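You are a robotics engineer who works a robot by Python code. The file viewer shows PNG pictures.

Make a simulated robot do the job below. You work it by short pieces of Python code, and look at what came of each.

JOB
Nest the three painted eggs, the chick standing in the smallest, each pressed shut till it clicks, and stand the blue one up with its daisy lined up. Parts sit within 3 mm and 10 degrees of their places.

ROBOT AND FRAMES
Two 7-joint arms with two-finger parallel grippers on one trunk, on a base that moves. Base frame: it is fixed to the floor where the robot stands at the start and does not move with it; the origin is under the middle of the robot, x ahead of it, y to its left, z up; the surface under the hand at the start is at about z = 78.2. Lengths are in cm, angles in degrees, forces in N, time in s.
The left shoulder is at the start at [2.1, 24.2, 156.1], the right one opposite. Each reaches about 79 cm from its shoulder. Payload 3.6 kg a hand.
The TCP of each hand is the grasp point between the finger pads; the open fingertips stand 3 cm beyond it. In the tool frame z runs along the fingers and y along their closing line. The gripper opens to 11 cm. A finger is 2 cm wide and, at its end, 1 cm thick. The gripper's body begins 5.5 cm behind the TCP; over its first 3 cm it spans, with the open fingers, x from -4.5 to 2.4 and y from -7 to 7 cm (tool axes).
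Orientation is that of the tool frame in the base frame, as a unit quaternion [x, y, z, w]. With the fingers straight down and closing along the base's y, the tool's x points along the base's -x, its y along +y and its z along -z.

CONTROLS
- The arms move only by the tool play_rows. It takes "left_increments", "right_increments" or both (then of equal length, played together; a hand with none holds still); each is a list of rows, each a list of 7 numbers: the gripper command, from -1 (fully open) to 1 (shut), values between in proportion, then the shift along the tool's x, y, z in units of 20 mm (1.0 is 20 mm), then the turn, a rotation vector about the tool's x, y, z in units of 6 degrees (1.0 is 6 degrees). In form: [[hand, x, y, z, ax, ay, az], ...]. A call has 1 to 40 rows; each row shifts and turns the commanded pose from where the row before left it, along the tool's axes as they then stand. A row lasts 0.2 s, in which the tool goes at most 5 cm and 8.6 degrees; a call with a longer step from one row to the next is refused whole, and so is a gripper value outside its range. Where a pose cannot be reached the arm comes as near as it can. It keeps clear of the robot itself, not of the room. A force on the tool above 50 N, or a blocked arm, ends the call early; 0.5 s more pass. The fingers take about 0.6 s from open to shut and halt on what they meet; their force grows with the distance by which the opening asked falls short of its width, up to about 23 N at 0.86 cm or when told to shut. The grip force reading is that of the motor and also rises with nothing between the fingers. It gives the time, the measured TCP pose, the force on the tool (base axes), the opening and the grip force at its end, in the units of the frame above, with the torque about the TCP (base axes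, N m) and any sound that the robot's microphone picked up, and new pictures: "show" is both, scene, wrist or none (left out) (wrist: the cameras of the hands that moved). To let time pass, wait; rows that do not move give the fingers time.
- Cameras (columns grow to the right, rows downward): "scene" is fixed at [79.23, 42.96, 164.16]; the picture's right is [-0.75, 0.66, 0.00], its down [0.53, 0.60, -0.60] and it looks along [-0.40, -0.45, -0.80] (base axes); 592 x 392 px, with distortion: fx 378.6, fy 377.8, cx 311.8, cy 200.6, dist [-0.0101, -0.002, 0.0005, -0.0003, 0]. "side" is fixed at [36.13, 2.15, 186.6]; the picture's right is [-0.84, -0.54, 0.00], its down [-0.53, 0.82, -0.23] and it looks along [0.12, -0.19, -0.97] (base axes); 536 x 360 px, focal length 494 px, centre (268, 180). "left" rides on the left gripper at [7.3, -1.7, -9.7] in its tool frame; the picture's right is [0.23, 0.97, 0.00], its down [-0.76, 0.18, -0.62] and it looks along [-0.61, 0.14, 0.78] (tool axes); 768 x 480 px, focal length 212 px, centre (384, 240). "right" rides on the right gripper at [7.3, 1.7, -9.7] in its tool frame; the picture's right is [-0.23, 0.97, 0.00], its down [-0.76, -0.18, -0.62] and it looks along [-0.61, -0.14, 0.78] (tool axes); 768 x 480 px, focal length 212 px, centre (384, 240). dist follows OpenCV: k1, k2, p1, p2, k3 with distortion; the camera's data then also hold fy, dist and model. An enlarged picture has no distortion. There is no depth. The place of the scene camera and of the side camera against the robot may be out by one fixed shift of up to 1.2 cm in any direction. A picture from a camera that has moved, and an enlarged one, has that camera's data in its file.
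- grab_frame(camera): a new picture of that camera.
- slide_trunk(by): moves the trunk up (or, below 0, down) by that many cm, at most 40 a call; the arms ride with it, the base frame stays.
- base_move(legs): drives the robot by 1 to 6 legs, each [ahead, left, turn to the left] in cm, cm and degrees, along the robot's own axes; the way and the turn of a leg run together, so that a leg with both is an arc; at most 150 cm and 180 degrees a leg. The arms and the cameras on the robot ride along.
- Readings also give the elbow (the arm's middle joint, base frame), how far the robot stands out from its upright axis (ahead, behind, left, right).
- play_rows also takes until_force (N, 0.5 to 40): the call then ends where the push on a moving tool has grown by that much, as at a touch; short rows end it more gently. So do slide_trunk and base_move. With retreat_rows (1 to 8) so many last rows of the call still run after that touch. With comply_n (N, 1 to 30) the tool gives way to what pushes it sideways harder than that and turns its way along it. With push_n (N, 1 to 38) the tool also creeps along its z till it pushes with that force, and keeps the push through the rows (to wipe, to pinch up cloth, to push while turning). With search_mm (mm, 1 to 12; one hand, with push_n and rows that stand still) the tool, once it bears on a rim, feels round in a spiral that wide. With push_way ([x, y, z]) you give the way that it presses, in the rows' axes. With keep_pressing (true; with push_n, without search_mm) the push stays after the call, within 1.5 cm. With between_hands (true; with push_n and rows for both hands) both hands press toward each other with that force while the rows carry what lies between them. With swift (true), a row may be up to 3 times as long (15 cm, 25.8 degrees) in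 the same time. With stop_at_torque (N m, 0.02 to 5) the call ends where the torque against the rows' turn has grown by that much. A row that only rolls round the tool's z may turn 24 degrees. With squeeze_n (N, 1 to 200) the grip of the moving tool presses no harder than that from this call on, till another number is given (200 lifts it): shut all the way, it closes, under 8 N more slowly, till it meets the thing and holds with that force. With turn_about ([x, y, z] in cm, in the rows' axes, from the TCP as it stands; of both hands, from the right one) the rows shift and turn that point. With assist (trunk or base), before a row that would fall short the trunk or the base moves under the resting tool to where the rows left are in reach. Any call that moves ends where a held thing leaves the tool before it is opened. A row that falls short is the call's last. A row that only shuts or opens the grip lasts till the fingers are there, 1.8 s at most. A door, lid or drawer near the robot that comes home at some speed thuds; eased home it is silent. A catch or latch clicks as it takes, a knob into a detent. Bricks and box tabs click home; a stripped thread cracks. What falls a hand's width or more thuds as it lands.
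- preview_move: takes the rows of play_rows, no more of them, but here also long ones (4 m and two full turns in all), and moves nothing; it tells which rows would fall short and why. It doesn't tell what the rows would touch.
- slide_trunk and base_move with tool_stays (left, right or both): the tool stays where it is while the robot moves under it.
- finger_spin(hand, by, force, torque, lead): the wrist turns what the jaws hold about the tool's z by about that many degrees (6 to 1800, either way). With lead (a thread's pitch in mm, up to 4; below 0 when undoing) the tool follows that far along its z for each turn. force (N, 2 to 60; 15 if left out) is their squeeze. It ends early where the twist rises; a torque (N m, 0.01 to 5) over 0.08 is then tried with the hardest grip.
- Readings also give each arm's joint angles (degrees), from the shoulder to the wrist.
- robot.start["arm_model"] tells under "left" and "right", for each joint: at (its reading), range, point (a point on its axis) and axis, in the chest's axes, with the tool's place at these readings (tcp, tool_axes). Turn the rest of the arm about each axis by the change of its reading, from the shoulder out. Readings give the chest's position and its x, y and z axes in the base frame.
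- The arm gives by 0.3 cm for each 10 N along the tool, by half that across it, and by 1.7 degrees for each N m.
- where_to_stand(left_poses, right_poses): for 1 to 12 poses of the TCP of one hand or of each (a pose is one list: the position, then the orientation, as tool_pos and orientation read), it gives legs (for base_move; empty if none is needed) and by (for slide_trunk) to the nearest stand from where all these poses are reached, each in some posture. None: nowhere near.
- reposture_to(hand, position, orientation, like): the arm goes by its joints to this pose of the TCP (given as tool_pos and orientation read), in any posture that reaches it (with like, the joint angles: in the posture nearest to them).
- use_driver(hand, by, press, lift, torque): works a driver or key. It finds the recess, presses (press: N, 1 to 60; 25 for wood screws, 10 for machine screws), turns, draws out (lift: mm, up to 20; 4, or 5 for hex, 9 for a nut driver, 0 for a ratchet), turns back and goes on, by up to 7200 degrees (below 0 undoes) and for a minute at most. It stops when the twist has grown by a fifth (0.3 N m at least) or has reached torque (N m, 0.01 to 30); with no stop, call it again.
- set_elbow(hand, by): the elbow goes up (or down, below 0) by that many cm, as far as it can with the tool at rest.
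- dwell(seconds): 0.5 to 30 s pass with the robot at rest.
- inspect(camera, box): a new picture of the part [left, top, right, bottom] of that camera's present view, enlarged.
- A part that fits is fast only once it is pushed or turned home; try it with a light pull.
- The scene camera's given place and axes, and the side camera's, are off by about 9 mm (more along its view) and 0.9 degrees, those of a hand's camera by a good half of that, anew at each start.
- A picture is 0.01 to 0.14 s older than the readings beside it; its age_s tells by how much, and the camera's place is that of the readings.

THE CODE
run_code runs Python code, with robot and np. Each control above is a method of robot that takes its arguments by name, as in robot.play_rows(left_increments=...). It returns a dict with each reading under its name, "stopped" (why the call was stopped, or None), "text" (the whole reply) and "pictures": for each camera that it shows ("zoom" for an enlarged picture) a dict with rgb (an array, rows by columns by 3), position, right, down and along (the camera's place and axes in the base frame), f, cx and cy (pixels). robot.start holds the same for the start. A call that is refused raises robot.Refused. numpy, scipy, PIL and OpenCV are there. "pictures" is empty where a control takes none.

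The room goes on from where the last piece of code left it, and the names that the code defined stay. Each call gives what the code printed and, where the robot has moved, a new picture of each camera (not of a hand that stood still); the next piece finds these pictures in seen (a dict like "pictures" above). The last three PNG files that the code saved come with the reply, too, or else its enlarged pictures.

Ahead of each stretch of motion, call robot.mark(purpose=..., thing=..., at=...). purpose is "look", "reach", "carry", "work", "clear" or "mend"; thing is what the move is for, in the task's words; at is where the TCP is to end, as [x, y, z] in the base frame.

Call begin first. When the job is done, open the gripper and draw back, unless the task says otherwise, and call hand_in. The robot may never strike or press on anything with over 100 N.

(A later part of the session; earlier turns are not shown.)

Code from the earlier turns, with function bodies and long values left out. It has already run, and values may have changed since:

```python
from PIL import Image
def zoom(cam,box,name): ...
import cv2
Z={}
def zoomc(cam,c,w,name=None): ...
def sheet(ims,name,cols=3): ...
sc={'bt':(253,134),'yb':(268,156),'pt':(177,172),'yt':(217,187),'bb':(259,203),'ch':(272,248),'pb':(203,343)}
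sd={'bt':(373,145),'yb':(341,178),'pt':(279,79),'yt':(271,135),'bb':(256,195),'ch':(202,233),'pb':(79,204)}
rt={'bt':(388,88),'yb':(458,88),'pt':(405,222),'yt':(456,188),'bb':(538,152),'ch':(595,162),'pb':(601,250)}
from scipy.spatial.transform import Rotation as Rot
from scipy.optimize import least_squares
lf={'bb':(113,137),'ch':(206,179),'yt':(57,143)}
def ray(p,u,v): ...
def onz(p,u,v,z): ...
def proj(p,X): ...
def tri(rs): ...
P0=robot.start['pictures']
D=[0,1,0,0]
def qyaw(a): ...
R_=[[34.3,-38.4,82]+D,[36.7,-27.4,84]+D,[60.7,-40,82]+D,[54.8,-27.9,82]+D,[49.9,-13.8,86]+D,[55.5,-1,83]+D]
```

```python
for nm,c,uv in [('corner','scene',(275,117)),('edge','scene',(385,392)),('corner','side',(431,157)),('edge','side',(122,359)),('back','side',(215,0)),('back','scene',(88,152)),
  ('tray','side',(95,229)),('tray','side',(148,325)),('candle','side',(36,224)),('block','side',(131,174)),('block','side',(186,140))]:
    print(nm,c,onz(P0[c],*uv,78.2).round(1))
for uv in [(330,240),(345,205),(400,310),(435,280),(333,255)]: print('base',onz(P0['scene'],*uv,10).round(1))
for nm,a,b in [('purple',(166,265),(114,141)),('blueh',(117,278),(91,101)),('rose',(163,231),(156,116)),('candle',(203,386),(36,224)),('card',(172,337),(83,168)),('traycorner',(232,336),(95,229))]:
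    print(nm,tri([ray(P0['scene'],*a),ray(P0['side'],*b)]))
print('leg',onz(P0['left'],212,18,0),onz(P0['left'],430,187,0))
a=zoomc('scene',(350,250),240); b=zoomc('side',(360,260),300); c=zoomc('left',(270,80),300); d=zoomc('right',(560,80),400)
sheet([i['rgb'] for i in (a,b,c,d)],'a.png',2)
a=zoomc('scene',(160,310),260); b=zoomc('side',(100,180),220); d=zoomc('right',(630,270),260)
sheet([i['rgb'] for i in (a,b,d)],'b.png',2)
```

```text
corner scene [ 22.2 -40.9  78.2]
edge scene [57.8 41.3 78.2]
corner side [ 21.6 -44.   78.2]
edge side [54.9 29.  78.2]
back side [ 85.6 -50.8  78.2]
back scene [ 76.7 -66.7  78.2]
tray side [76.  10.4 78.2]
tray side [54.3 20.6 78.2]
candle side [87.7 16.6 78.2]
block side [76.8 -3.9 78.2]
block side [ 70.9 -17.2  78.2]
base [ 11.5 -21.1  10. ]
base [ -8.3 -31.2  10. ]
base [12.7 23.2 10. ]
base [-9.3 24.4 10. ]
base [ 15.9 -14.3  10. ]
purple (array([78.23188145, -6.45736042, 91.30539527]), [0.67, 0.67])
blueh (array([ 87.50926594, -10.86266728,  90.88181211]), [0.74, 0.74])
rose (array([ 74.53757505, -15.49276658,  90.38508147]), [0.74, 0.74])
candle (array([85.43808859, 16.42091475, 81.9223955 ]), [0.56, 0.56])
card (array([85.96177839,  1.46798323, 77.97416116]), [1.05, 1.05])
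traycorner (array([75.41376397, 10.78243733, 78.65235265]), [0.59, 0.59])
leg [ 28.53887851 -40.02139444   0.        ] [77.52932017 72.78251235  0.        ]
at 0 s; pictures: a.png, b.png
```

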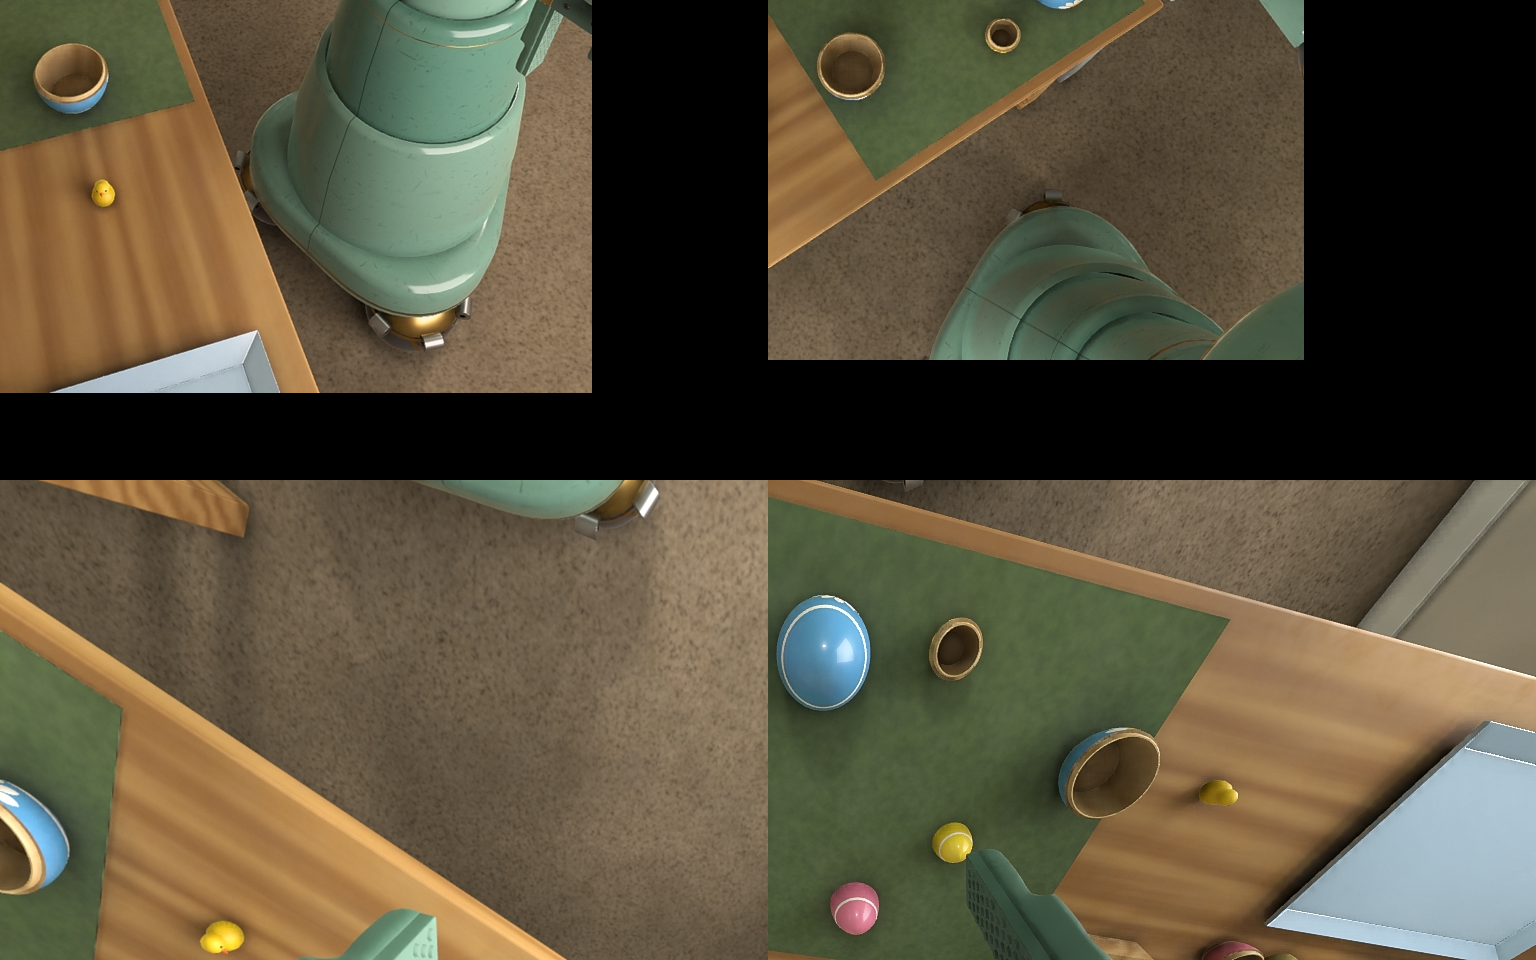

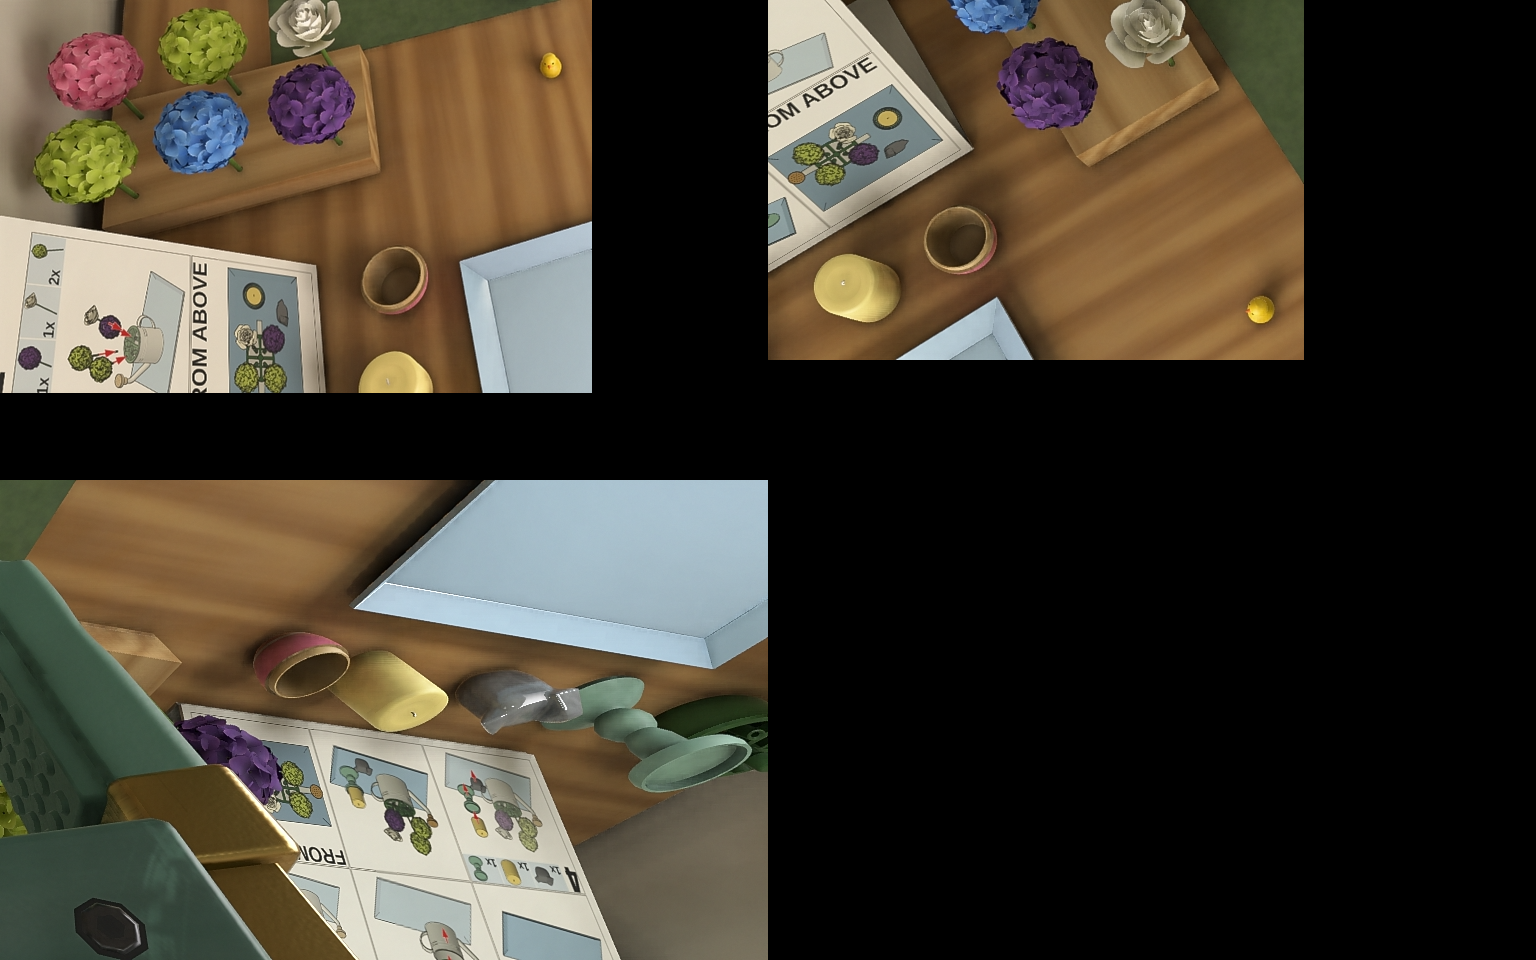

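```python
import time
t=time.time(); r=robot.inspect(camera='right',box=[300,0,428,80]); print(time.time()-t, r.keys(), r['text'])
r=robot.grab_frame(camera='right'); print(r.keys(), r['text'])
print(robot.start['right_orientation'],robot.start['left_orientation'])
z=zoomc('scene',(420,150),460)
im=cv2.resize(z['rgb'],None,fx=2,fy=2)
for zz,rr in [(20,22),(40,16),(60,15),(78,13),(100,8),(120,6),(130,10),(140,14)]:
    th=np.linspace(0,2*np.pi,80)
    pts=proj(z,np.c_[rr*np.cos(th),rr*np.sin(th),np.full(80,zz)])*2
    cv2.polylines(im,[pts.astype(np.int32)],True,(255,0,0),1)
    cv2.putText(im,f'{zz},{rr}',tuple(int(a) for a in pts[0]),0,0.5,(255,255,0),1)
Image.fromarray(im).save('a.png')
```

```text
0.471815824508667 dict_keys(['stopped', 'text', '6.00 times; it has an f, cx and cy of its own', 'pictures']) 6.00 times; it has an f, cx and cy of its own
dict_keys(['stopped', 'text', 'taken', 'pictures']) taken
[0.0, 1.0, 0.0, 0.0] [0.0, 1.0, 0.0, 0.0]
at 0 s; pictures: a.png
```

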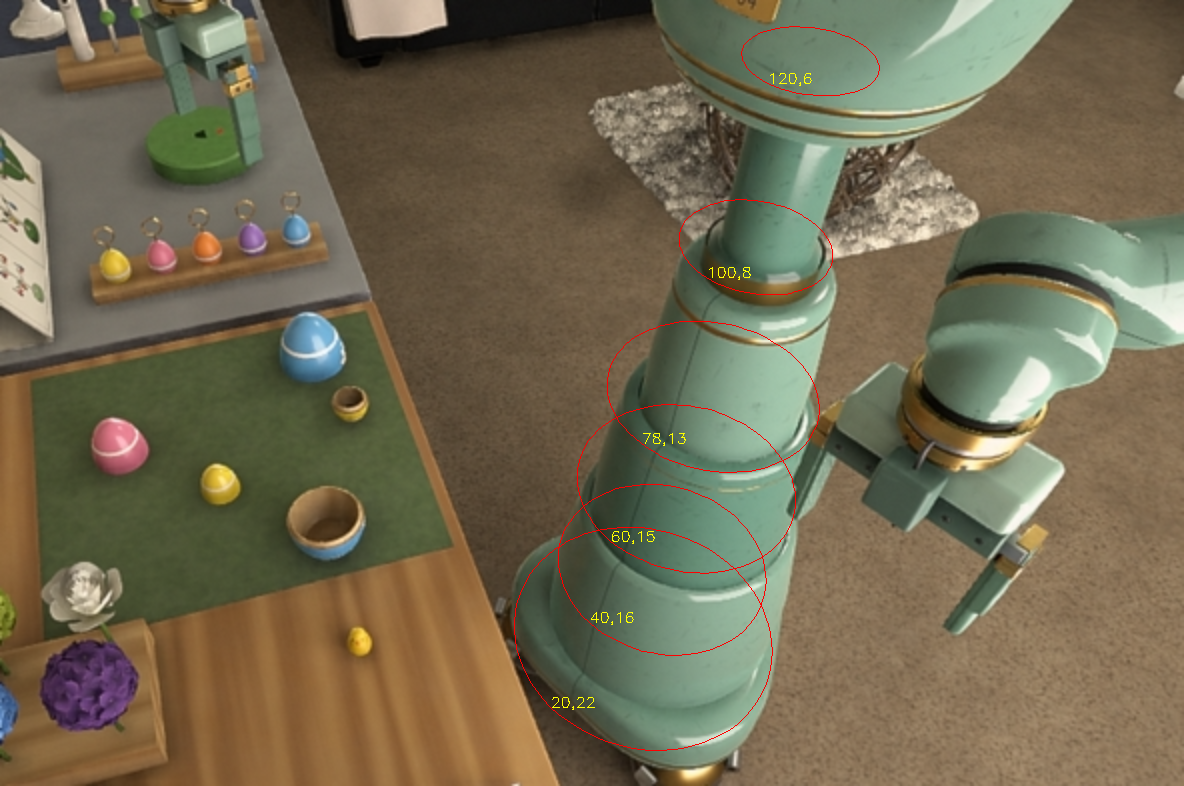

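```python
AM=robot.start['arm_model']
def fk(h,q):
    m=AM[h]; R=np.eye(3); t=np.zeros(3); pts=[]
    for i in range(7):
        p=np.array(m['point'][i]); a=np.array(m['axis'][i]); a=a/np.linalg.norm(a)
        pts.append(R@p+t)
        Ri=Rot.from_rotvec(a*np.radians(q[i]-m['at'][i])).as_matrix()
        t=R@(p-Ri@p)+t; R=R@Ri
    return R@np.array(m['tcp'])+t, R@np.array(m['tool_axes']).T, pts
def ik(h,p,Rm,q0):
    m=AM[h]; lo,hi=np.array(m['range']).T
    def f(q):
        a,b,_=fk(h,q)
        return np.r_[a-p,Rot.from_matrix(b@Rm.T).as_rotvec()*30,(q-q0)*1e-4]
    s=least_squares(f,np.clip(q0,lo+1,hi-1),bounds=(lo,hi)); return s.x,np.linalg.norm(s.fun[:6])
RD=Rot.from_quat(D).as_matrix()
def Rz(a): return Rot.from_euler('z',a,degrees=True).as_matrix()
def test(h,stand,zc,plist):
    q=np.array(AM[h]['at']); p0=np.array(AM[h]['tcp']); y0=0
    plist=[('start',None,stand[2])]+plist
    for nm,P,yaw in plist:
        p=Rz(-stand[2])@(np.array(P)-[stand[0],stand[1],zc]) if P is not None else p0+[0,0,156.15-zc]
        y=yaw-stand[2]; em=0
        for s in np.linspace(0,1,8)[1:]:
            q,e=ik(h,p0+(p-p0)*s,Rz(y0+(y-y0)*s)@RD,q); em=max(em,e)
        p0,y0=p,y
        print(h,nm,round(em,2),round(e,2),q.round(0),'elbow z',round(fk(h,q)[2][3][2]+zc,1))
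st=(19.4,6.7,-24)
for zc in (116,122):
    test('right',st,zc,[('ch',[55.5,-1,83],-24),('yb',[36.7,-27.4,84],-24),('yt',[54.8,-27.9,82],-24),('pt',[60.7,-40,82],-24),('bb',[49.9,-13.8,86],-24),('bt',[34.3,-38.4,82],-24)])
    test('left',st,zc,[('pb',[81,8.3,83],10),('put',[55,0,83],-24)])
# mounts
for c in ('right','left'):
    p=P0[c]; T=np.array(robot.start[c+'_tool_pos'])
    print(c,(RD.T@(p['position']-T)).round(2),[(RD.T@p[a]).round(4) for a in('right','down','along')])
    for k,sy in (('f1',-1),('f2',1)):
        z=dict(Z[c,k]); z['position']=T+RD@np.array([7.3,1.7 if c=='right' else -1.7,-9.7])
        print(k,[proj(z,T+RD@np.array([x,sy*5.5,3])).round(0) for x in(1,-1)])
```

```text
right start 12.45 12.45 [ 60.  53. -25.  94. 164. 164. 123.] elbow z 108.3
right ch 11.55 0.0 [ 34. -14. -49.  83. 134. 153. 172.] elbow z 92.4
right yb 0.0 0.0 [ 13.  38. -26. 130. 157. 158. 159.] elbow z 92.0
right yt 0.0 0.0 [ 36.  15. -31.  87. 153. 145. 154.] elbow z 92.9
right pt 0.0 0.0 [ 52.  10. -19.  50. 159. 123. 145.] elbow z 99.2
right bb 0.0 0.0 [ 39.  13. -51. 108. 149. 164. 170.] elbow z 93.3
right bt 0.0 0.0 [  2.  40.  -4. 120. 164. 147. 143.] elbow z 92.0
left start 0.0 0.0 [ 114.   65.  -87.  109.  164. -142.  103.] elbow z 122.6
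left pb 0.0 0.0 [ 73.  30. -84.  57. 108. -95.  90.] elbow z 107.9
left put 0.0 0.0 [  71.   28.  -95.  110.  100. -100.  114.] elbow z 106.5
right start 9.24 9.24 [ 47.  53. -19. 101. 164. 164. 126.] elbow z 110.7
right ch 7.84 0.0 [ 23. -20. -39.  76. 129. 136. 172.] elbow z 96.6
right yb 0.0 0.0 [  2.  27. -18. 123. 146. 150. 150.] elbow z 93.8
right yt 0.0 0.0 [ 29.   5. -20.  80. 145. 134. 150.] elbow z 96.0
right pt 0.0 0.0 [ 51.   4.  -7.  37. 154. 107. 147.] elbow z 104.7
right bb 0.0 0.0 [ 26.   7. -42. 102. 137. 156. 162.] elbow z 94.8
right bt 0.0 0.0 [ -2.  30.  -1. 112. 160. 137. 141.] elbow z 94.9
left start 0.0 0.0 [  83.   66.  -60.  115.  158. -148.  110.] elbow z 121.7
left pb 0.0 0.0 [  56.   21.  -54.   47.   84. -101.   83.] elbow z 106.9
left put 0.0 0.0 [  43.   24.  -70.  103.   88. -118.  109.] elbow z 101.0
right [ 7.22  1.71 -9.72] [array([-2.275e-01,  9.738e-01,  1.000e-04]), array([-0.7606, -0.1776, -0.6244]), array([-0.608 , -0.1421,  0.781 ])]
f1 [array([530., -80.]), array([623.,  90.])]
f2 [array([241., -38.]), array([239., 174.])]
left [ 7.3  -1.57 -9.64] [array([ 2.275e-01,  9.738e-01, -4.000e-04]), array([-0.7615,  0.1777, -0.6232]), array([-0.6068,  0.1421,  0.782 ])]
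f1 [array([589., 157.]), array([590., 368.])]
f2 [array([299.,  99.]), array([206., 269.])]
at 0 s; pictures: none, as the robot has not moved
```

```python
SZ={'scene':(592,392),'side':(536,360),'left':(768,480),'right':(768,480)}
V={}
def tiles(cam,box,zf):
    W,H=SZ[cam]; w,h=W/zf,H/zf; out=[]
    box=[max(box[0],0),max(box[1],0),min(box[2],W),min(box[3],H)]
    nx=max(1,int(np.ceil((box[2]-box[0]-2)/(w-2)))); ny=max(1,int(np.ceil((box[3]-box[1]-2)/(h-2))))
    xs=np.linspace(box[0]+w/2,box[2]-w/2,nx) if nx>1 else [(box[0]+box[2])/2]
    ys=np.linspace(box[1]+h/2,box[3]-h/2,ny) if ny>1 else [(box[1]+box[3])/2]
    for y in ys:
        for x in xs: out.append(zoomc(cam,(x,y),w))
    return out
def mosaic(ts):
    f=ts[0]['f']
    ex=[((0-t['cx'])/t['f']*f,(0-t['cy'])/t['f']*f,(t['rgb'].shape[1]-t['cx'])/t['f']*f,(t['rgb'].shape[0]-t['cy'])/t['f']*f) for t in ts]
    ex=np.array(ex); x0,y0=ex[:,0].min(),ex[:,1].min(); W=int(round(ex[:,2].max()-x0)); H=int(round(ex[:,3].max()-y0))
    A=np.zeros((H,W,3),np.float32); Wt=np.zeros((H,W),np.float32)
    for t in ts:
        s=f/t['f']; M=np.array([[s,0,(0.5-t['cx'])*s-x0-0.5],[0,s,(0.5-t['cy'])*s-y0-0.5]])
        A+=cv2.warpAffine(t['rgb'].astype(np.float32),M,(W,H)); Wt+=cv2.warpAffine(np.ones(t['rgb'].shape[:2],np.float32),M,(W,H))
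    m={k:np.mean([t[k] for t in ts],0) for k in('position','right','down','along')}
    m.update(f=f,cx=-x0,cy=-y0,rgb=(A/np.maximum(Wt,1e-3)[...,None]).clip(0,255).astype(np.uint8))
    return m
def view(name,cam,box,zf,rd=None):
    ts=tiles(cam,box,zf); m=mosaic(ts); m['cam']=cam; m['rd']=rd
    V[name]=m; return m
t=time.time()
view('scene0','scene',[80,100,350,392],5)
view('side0','side',[20,0,440,330],5)
view('R0','right',[190,0,680,360],4,robot.start)
view('L0','left',[0,0,560,330],4,robot.start)
print(time.time()-t,[(k,v['rgb'].shape) for k,v in V.items()])
Image.fromarray(V['R0']['rgb']).save('a.png')
```

```text
19.116653442382812 [('scene0', (1460, 1348, 3)), ('side0', (1650, 2100, 3)), ('R0', (1440, 1960, 3)), ('L0', (1320, 2240, 3))]
at 0 s; pictures: a.png
```

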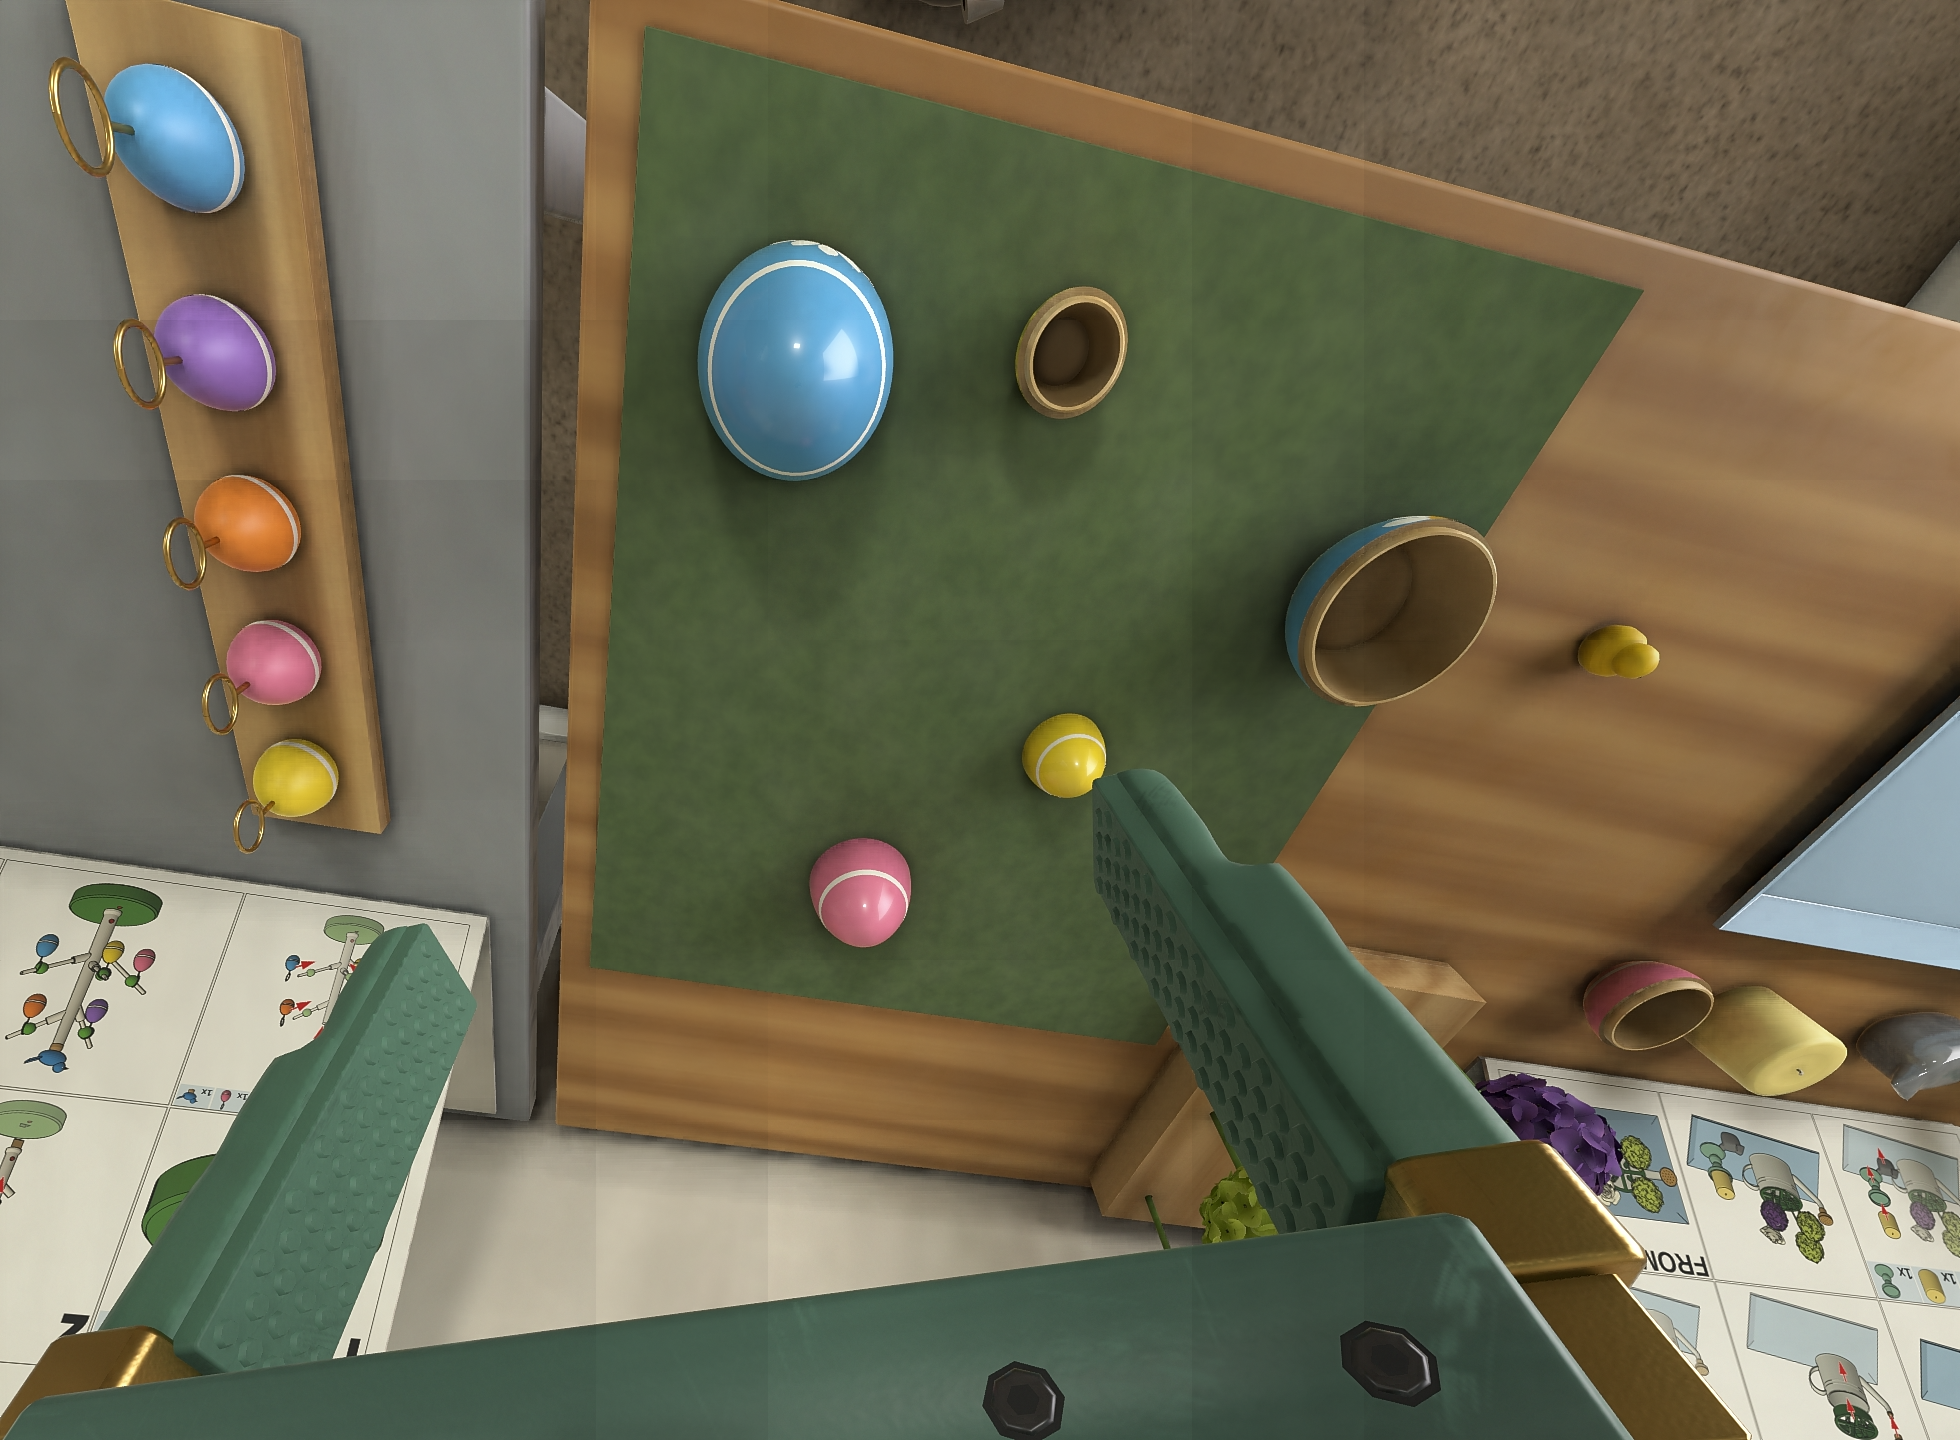

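```python
robot.mark(purpose='reach',thing='the chick and the egg halves',at=[39.5,-46.6,113.1])
r=robot.base_move(legs=[[17.7,10.7,-24]]); print(r['text'])
view('R1','right',[300,0,768,330],4,r)
view('L1','left',[0,0,560,330],4,r)
```

```text
time_s: 2.9
left_tool_pos: [66.43, 23.1, 113.98]
left_orientation: [0.204, 0.979, 0.001, 0.0]
left_force: [-0.2, 0.2, 1.2]
left_wrist_torque: [-0.02, 0.0, 0.04]
left_gripper_width: 10.99
left_gripper_force: 0.1
left_joint angles: [20.0, 51.6, -39.6, 102.0, 84.1, -103.0, 65.7]
left_elbow: [48.84, 45.8, 137.03]
right_tool_pos: [40.23, -46.35, 113.26]
right_orientation: [0.204, 0.979, 0.0, 0.0]
right_force: [0.3, -0.1, -0.4]
right_wrist_torque: [0.04, 0.0, 0.01]
right_gripper_width: 11.0
right_gripper_force: 0.0
right_joint angles: [20.4, 1.1, 29.6, 86.5, 122.4, 132.1, 100.9]
right_elbow: [22.86, -23.19, 127.79]
trunk travel left (down, up): [-67.4, 8.9]
robot x, y, heading: [19.82, 6.55, -23.5]
stands out: [45.3, 28.9, 55.3, 47.4]
chest position: [19.81, 6.81, 156.11]
chest axes: [[0.9168, -0.3992, -0.0027], [0.3992, 0.9169, -0.0003], [0.0026, -0.0008, 1.0]]
at 3 s; pictures: scene, right, left, side, 117_zoom.png, 118_zoom.png, 119_zoom.png
```

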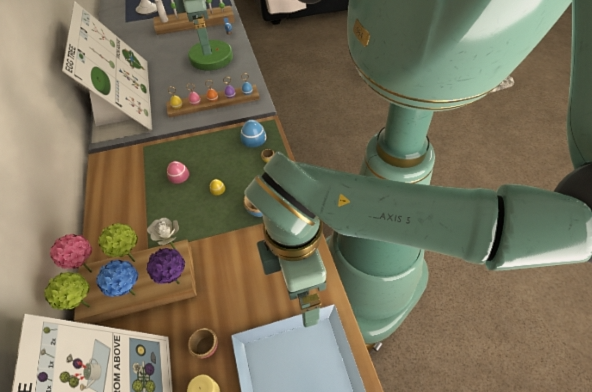

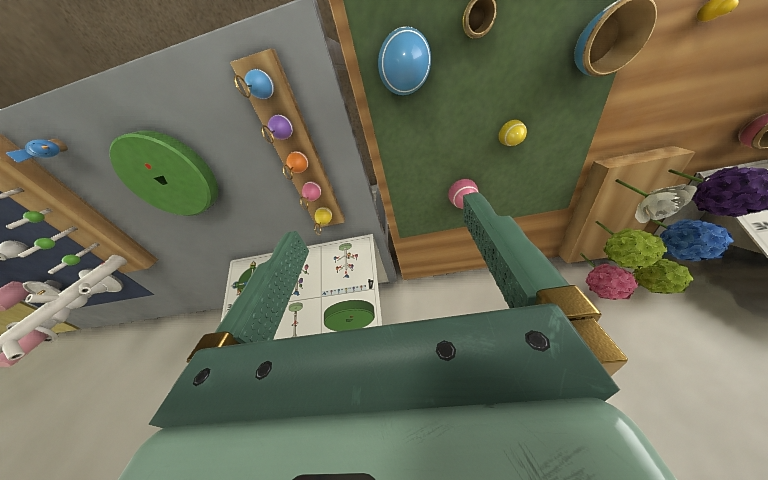

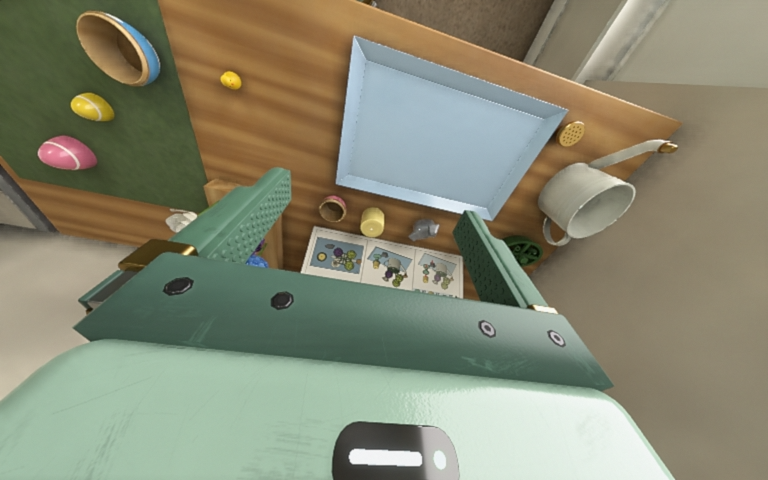

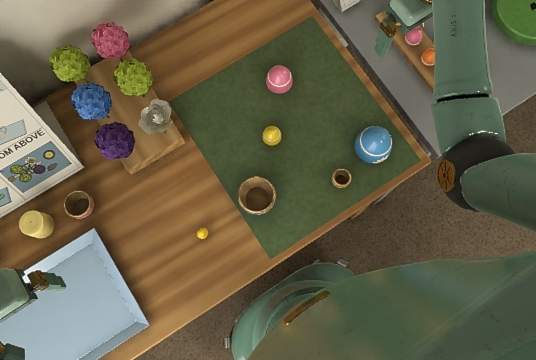

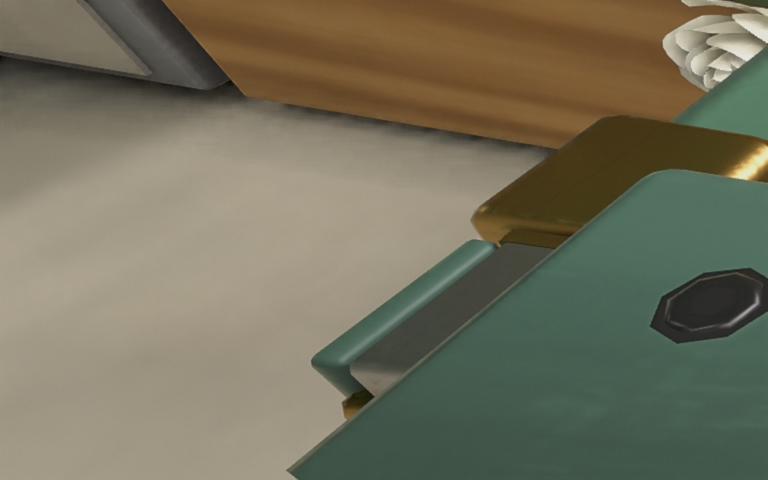

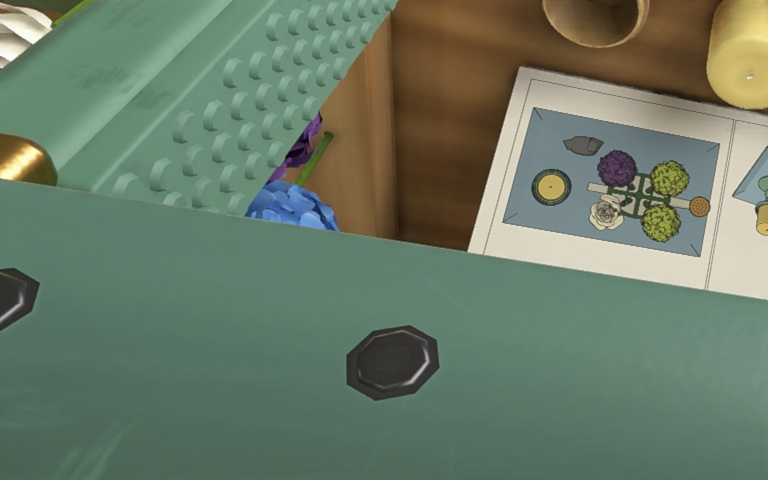

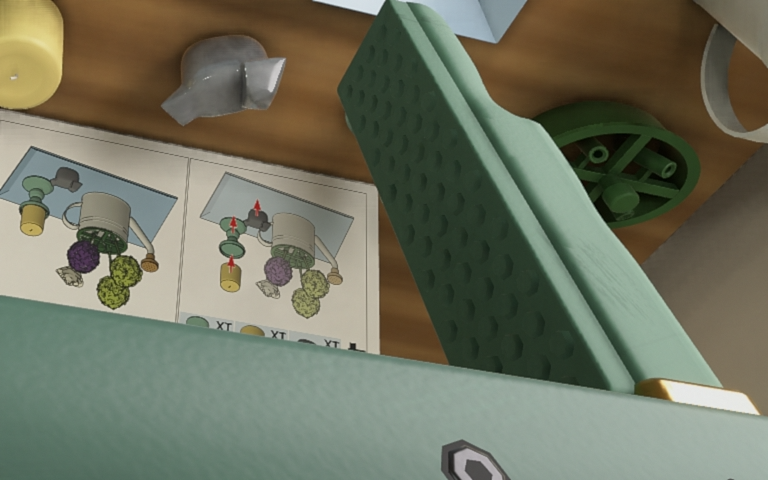

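```python
robot.mark(purpose='reach',thing='the chick and the egg halves',at=[40.2,-46.4,97.2])
r=robot.slide_trunk(by=-16); print(r['text'])
view('R2','right',[330,0,768,330],3,r)
view('L2','left',[0,0,500,300],3,r)
# posture family of right arm for the tool staying with chest at 120
rng=np.random.default_rng(0)
def family(h,p,Rm,n=60):
    lo,hi=np.array(AM[h]['range']).T; out=[]
    for i in range(n):
        q0=np.array(AM[h]['at'])+rng.normal(0,35,7)
        q,e=ik(h,p,Rm,q0)
        if e<0.05: out.append(np.r_[q,fk(h,q)[2][3]])
    out=np.array(out); return out[np.argsort(out[:,2])]
np.set_printoptions(suppress=True,linewidth=160)
print(family('right',np.array([40,-40.5,-23]),RD,30).round(0))
Image.fromarray(V['R2']['rgb']).save('a.png')
```

```text
time_s: 5.5
left_tool_pos: [66.44, 23.14, 98.06]
left_orientation: [0.204, 0.979, 0.001, 0.001]
left_force: [-0.8, 0.3, -0.1]
left_wrist_torque: [-0.01, -0.02, -0.01]
left_gripper_width: 10.99
left_gripper_force: 0.0
left_joint angles: [29.1, 57.6, -53.0, 103.8, 85.3, -94.3, 67.4]
left_elbow: [51.33, 46.48, 124.51]
right_tool_pos: [40.22, -46.21, 97.27]
right_orientation: [0.204, 0.979, 0.0, 0.0]
right_force: [0.1, 0.1, 0.1]
right_wrist_torque: [-0.03, -0.01, 0.04]
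right_gripper_width: 11.0
right_gripper_force: 0.1
right_joint angles: [35.8, -15.5, 56.9, 88.7, 103.4, 118.4, 86.4]
right_elbow: [32.24, -18.49, 115.55]
trunk travel left (down, up): [-51.4, 24.9]
robot x, y, heading: [19.81, 6.55, -23.5]
stands out: [45.5, 28.9, 56.9, 47.4]
chest position: [20.39, 6.5, 140.02]
chest axes: [[0.9166, -0.399, -0.0239], [0.3991, 0.9169, 0.0], [0.0219, -0.0095, 0.9997]]
[[ 57. -19.  57. 104.  53. 154.  45.  28. -16. -15.]
 [ 59. -20.  59. 104.  54. 150.  48.  29. -16. -14.]
 [ 59. -20.  59. 104.  54. 150.  48.  29. -16. -14.]
 [ 59. -20.  60. 104.  55. 149.  48.  29. -16. -14.]
 [ 62. -22.  64. 104.  57. 142.  52.  29. -15. -13.]
 [ 65. -23.  67. 104.  59. 136.  55.  30. -15. -11.]
 [ 66. -23.  68. 104.  59. 135.  56.  30. -14. -11.]
 [ 66. -23.  68. 104.  59. 135.  56.  30. -14. -11.]
 [ 66. -23.  68. 104.  59. 135.  56.  30. -14. -11.]
 [ 66. -23.  68. 104.  59. 135.  56.  30. -14. -11.]
 [ 66. -23.  68. 104.  59. 135.  56.  30. -14. -11.]
 [ 66. -23.  68. 104.  59. 135.  56.  30. -14. -11.]
 [ 66. -23.  68. 104.  59. 135.  56.  30. -14. -11.]
 [ 66. -23.  68. 104.  59. 135.  56.  30. -14. -11.]
 [ 66. -23.  68. 104.  59. 135.  56.  30. -14. -11.]
 [ 66. -23.  68. 104.  59. 135.  56.  30. -14. -11.]
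 [ 66. -23.  68. 104.  59. 135.  56.  30. -14. -11.]
 [ 66. -23.  68. 104.  59. 135.  56.  30. -14. -11.]]
at 5 s; pictures: scene, right, left, side, a.png
```

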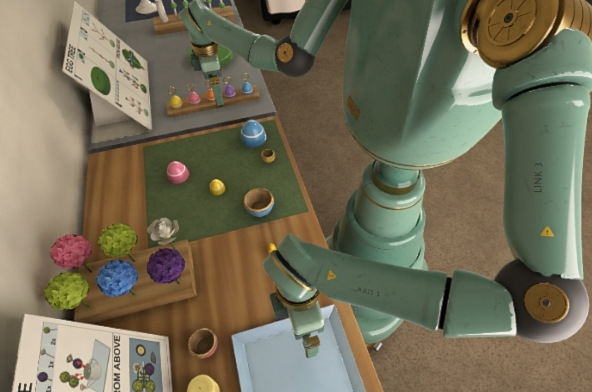

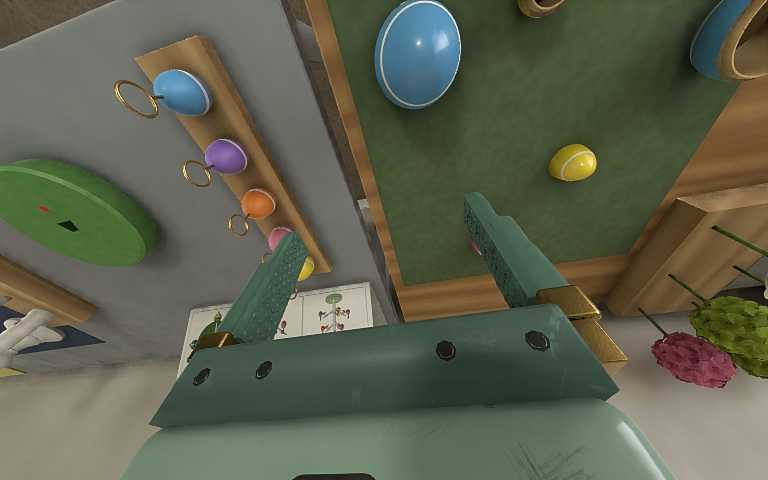

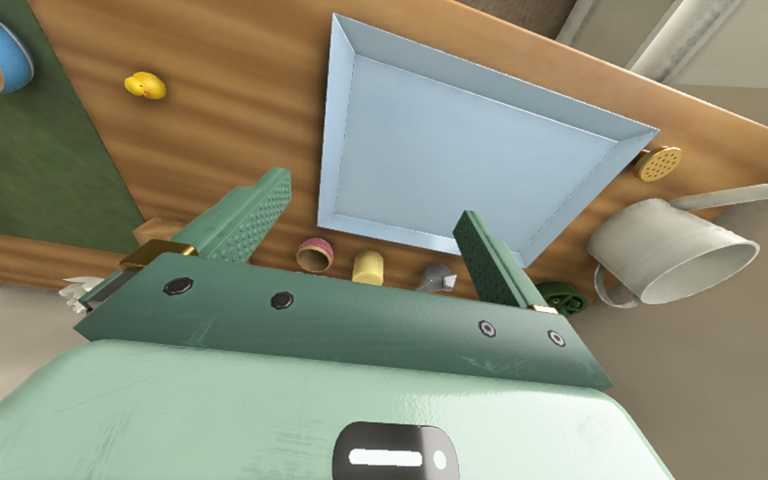

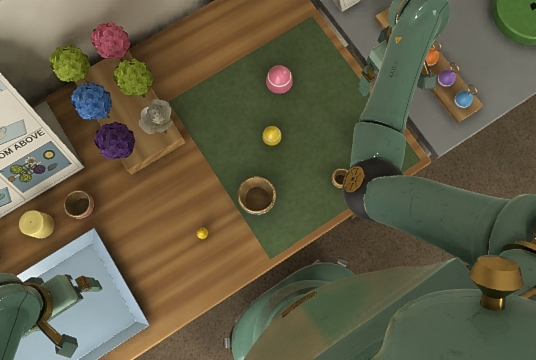

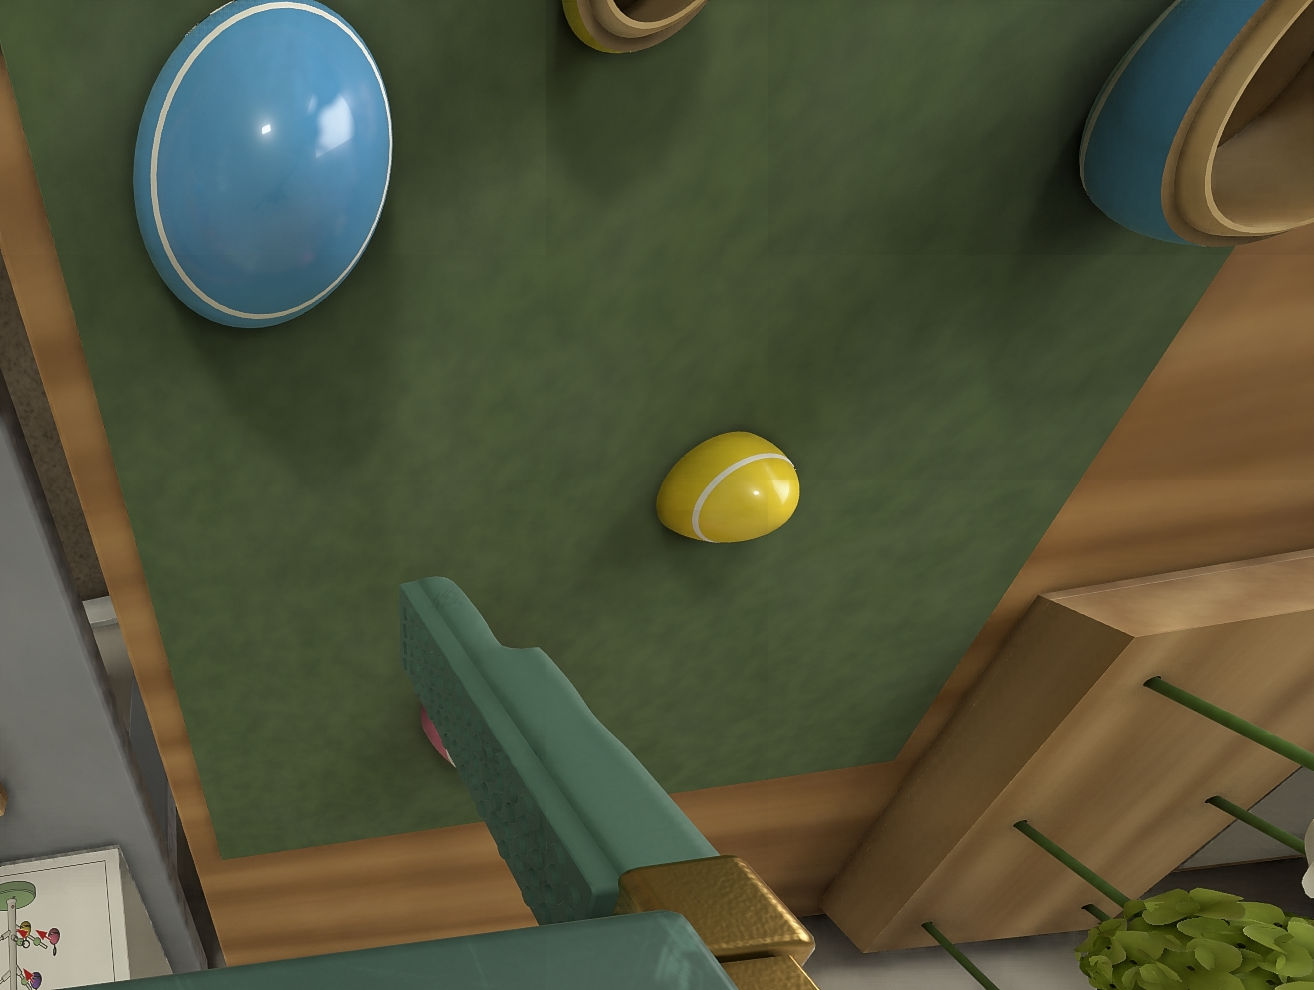

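```python
def camR(p):
    M=np.array([p['right'],p['down'],p['along']]).T; u,s,vt=np.linalg.svd(M); return u@vt
def nomR(s):
    a=np.radians(13.15); e=np.radians(38.6)
    rgt=np.array([-s*np.sin(a),np.cos(a),0]); al=np.array([-np.sin(e)*np.cos(a),-s*np.sin(e)*np.sin(a),np.cos(e)])
    return np.array([rgt,np.cross(al,rgt),al]).T
NOM={'right':(np.array([7.3,1.706,-9.7]),nomR(1)),'left':(np.array([7.3,-1.706,-9.7]),nomR(-1))}
for k,v in V.items():
    if v['cam'] in NOM:
        c=v['cam']; Rt=Rot.from_quat(v['rd'][c+'_orientation']).as_matrix()
        print(k,(Rt.T@(v['position']-v['rd'][c+'_tool_pos'])).round(2),Rot.from_matrix(Rt.T@camR(v)@NOM[c][1].T).as_rotvec(degrees=True).round(2))
def toolpose(v):
    c=v['cam']; Rt=camR(v)@NOM[c][1].T; p=v['position']-Rt@NOM[c][0]
    if v.get('rd') is not None:
        p=(p+np.array(v['rd'][c+'_tool_pos']))/2
    return p,Rt
CAL={c:np.zeros(6) for c in SZ}   # shift, rotvec(deg)
CAL['right'][:3]=[0.9,0.6,0.7]; CAL['left'][:3]=[-0.3,0.8,-0.3]
DV={}
def rv(a): return Rot.from_rotvec(np.radians(a)).as_matrix()
def pose(v,cal=None,dv=None):
    c=v['cam']; k=(cal or CAL)[c]
    if c in NOM:
        p,Rt=toolpose(v)
        if dv is not None: p=p+dv[:3]; Rt=rv(dv[3:])@Rt
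        return p+Rt@(NOM[c][0]+k[:3]),Rt@rv(k[3:])@NOM[c][1]
    return v['position']+k[:3],rv(k[3:])@camR(v)
def cv_(name):
    v=V[name] if isinstance(name,str) else name
    o,R=pose(v,None,DV.get(name) if isinstance(name,str) else None)
    w=dict(v); w.update(position=o,right=R[:,0],down=R[:,1],along=R[:,2]); return w
HD=-23.5; N_=Rz(HD)[:,0]; T_=Rz(HD)[:,1]
def nt(n,t,z): return np.asarray(n)[...,None]*N_+np.asarray(t)[...,None]*T_+np.asarray(z)[...,None]*np.array([0,0,1.])
def tont(P): P=np.asarray(P); return np.array([P[0]*N_[0]+P[1]*N_[1],P[0]*T_[0]+P[1]*T_[1]])
ZM=78.2
def ortho(w,z,n0=34,n1=84,t0=-32,t1=18,s=0.1):
    tt,nn=np.meshgrid(np.arange(t0,t1,s),np.arange(n0,n1,s))
    X=nt(nn,tt,np.full(nn.shape,z)); uv=proj(w,X).astype(np.float32)-0.5
    uv[((X-w['position'])@w['along'])<1]=-10
    return cv2.remap(w['rgb'],uv[...,0],uv[...,1],cv2.INTER_LINEAR)
sheet([ortho(cv_(k),ZM) for k in V],'a.png',4); print(list(V))
```

```text
R0 [ 7.22  1.71 -9.72] [ 0.01 -0.04 -0.  ]
L0 [ 7.3  -1.57 -9.64] [-0.01  0.05 -0.  ]
R1 [ 7.21  1.69 -9.52] [ 0.02  0.08 -0.07]
L1 [ 7.34 -1.72 -9.89] [0.13 0.15 0.01]
R2 [ 7.32  1.59 -9.64] [-0.07  0.03 -0.02]
L2 [ 7.37 -1.71 -9.79] [ 0.13  0.15 -0.05]
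['scene0', 'side0', 'R0', 'L0', 'R1', 'L1', 'R2', 'L2']
at 5 s; pictures: a.png
```

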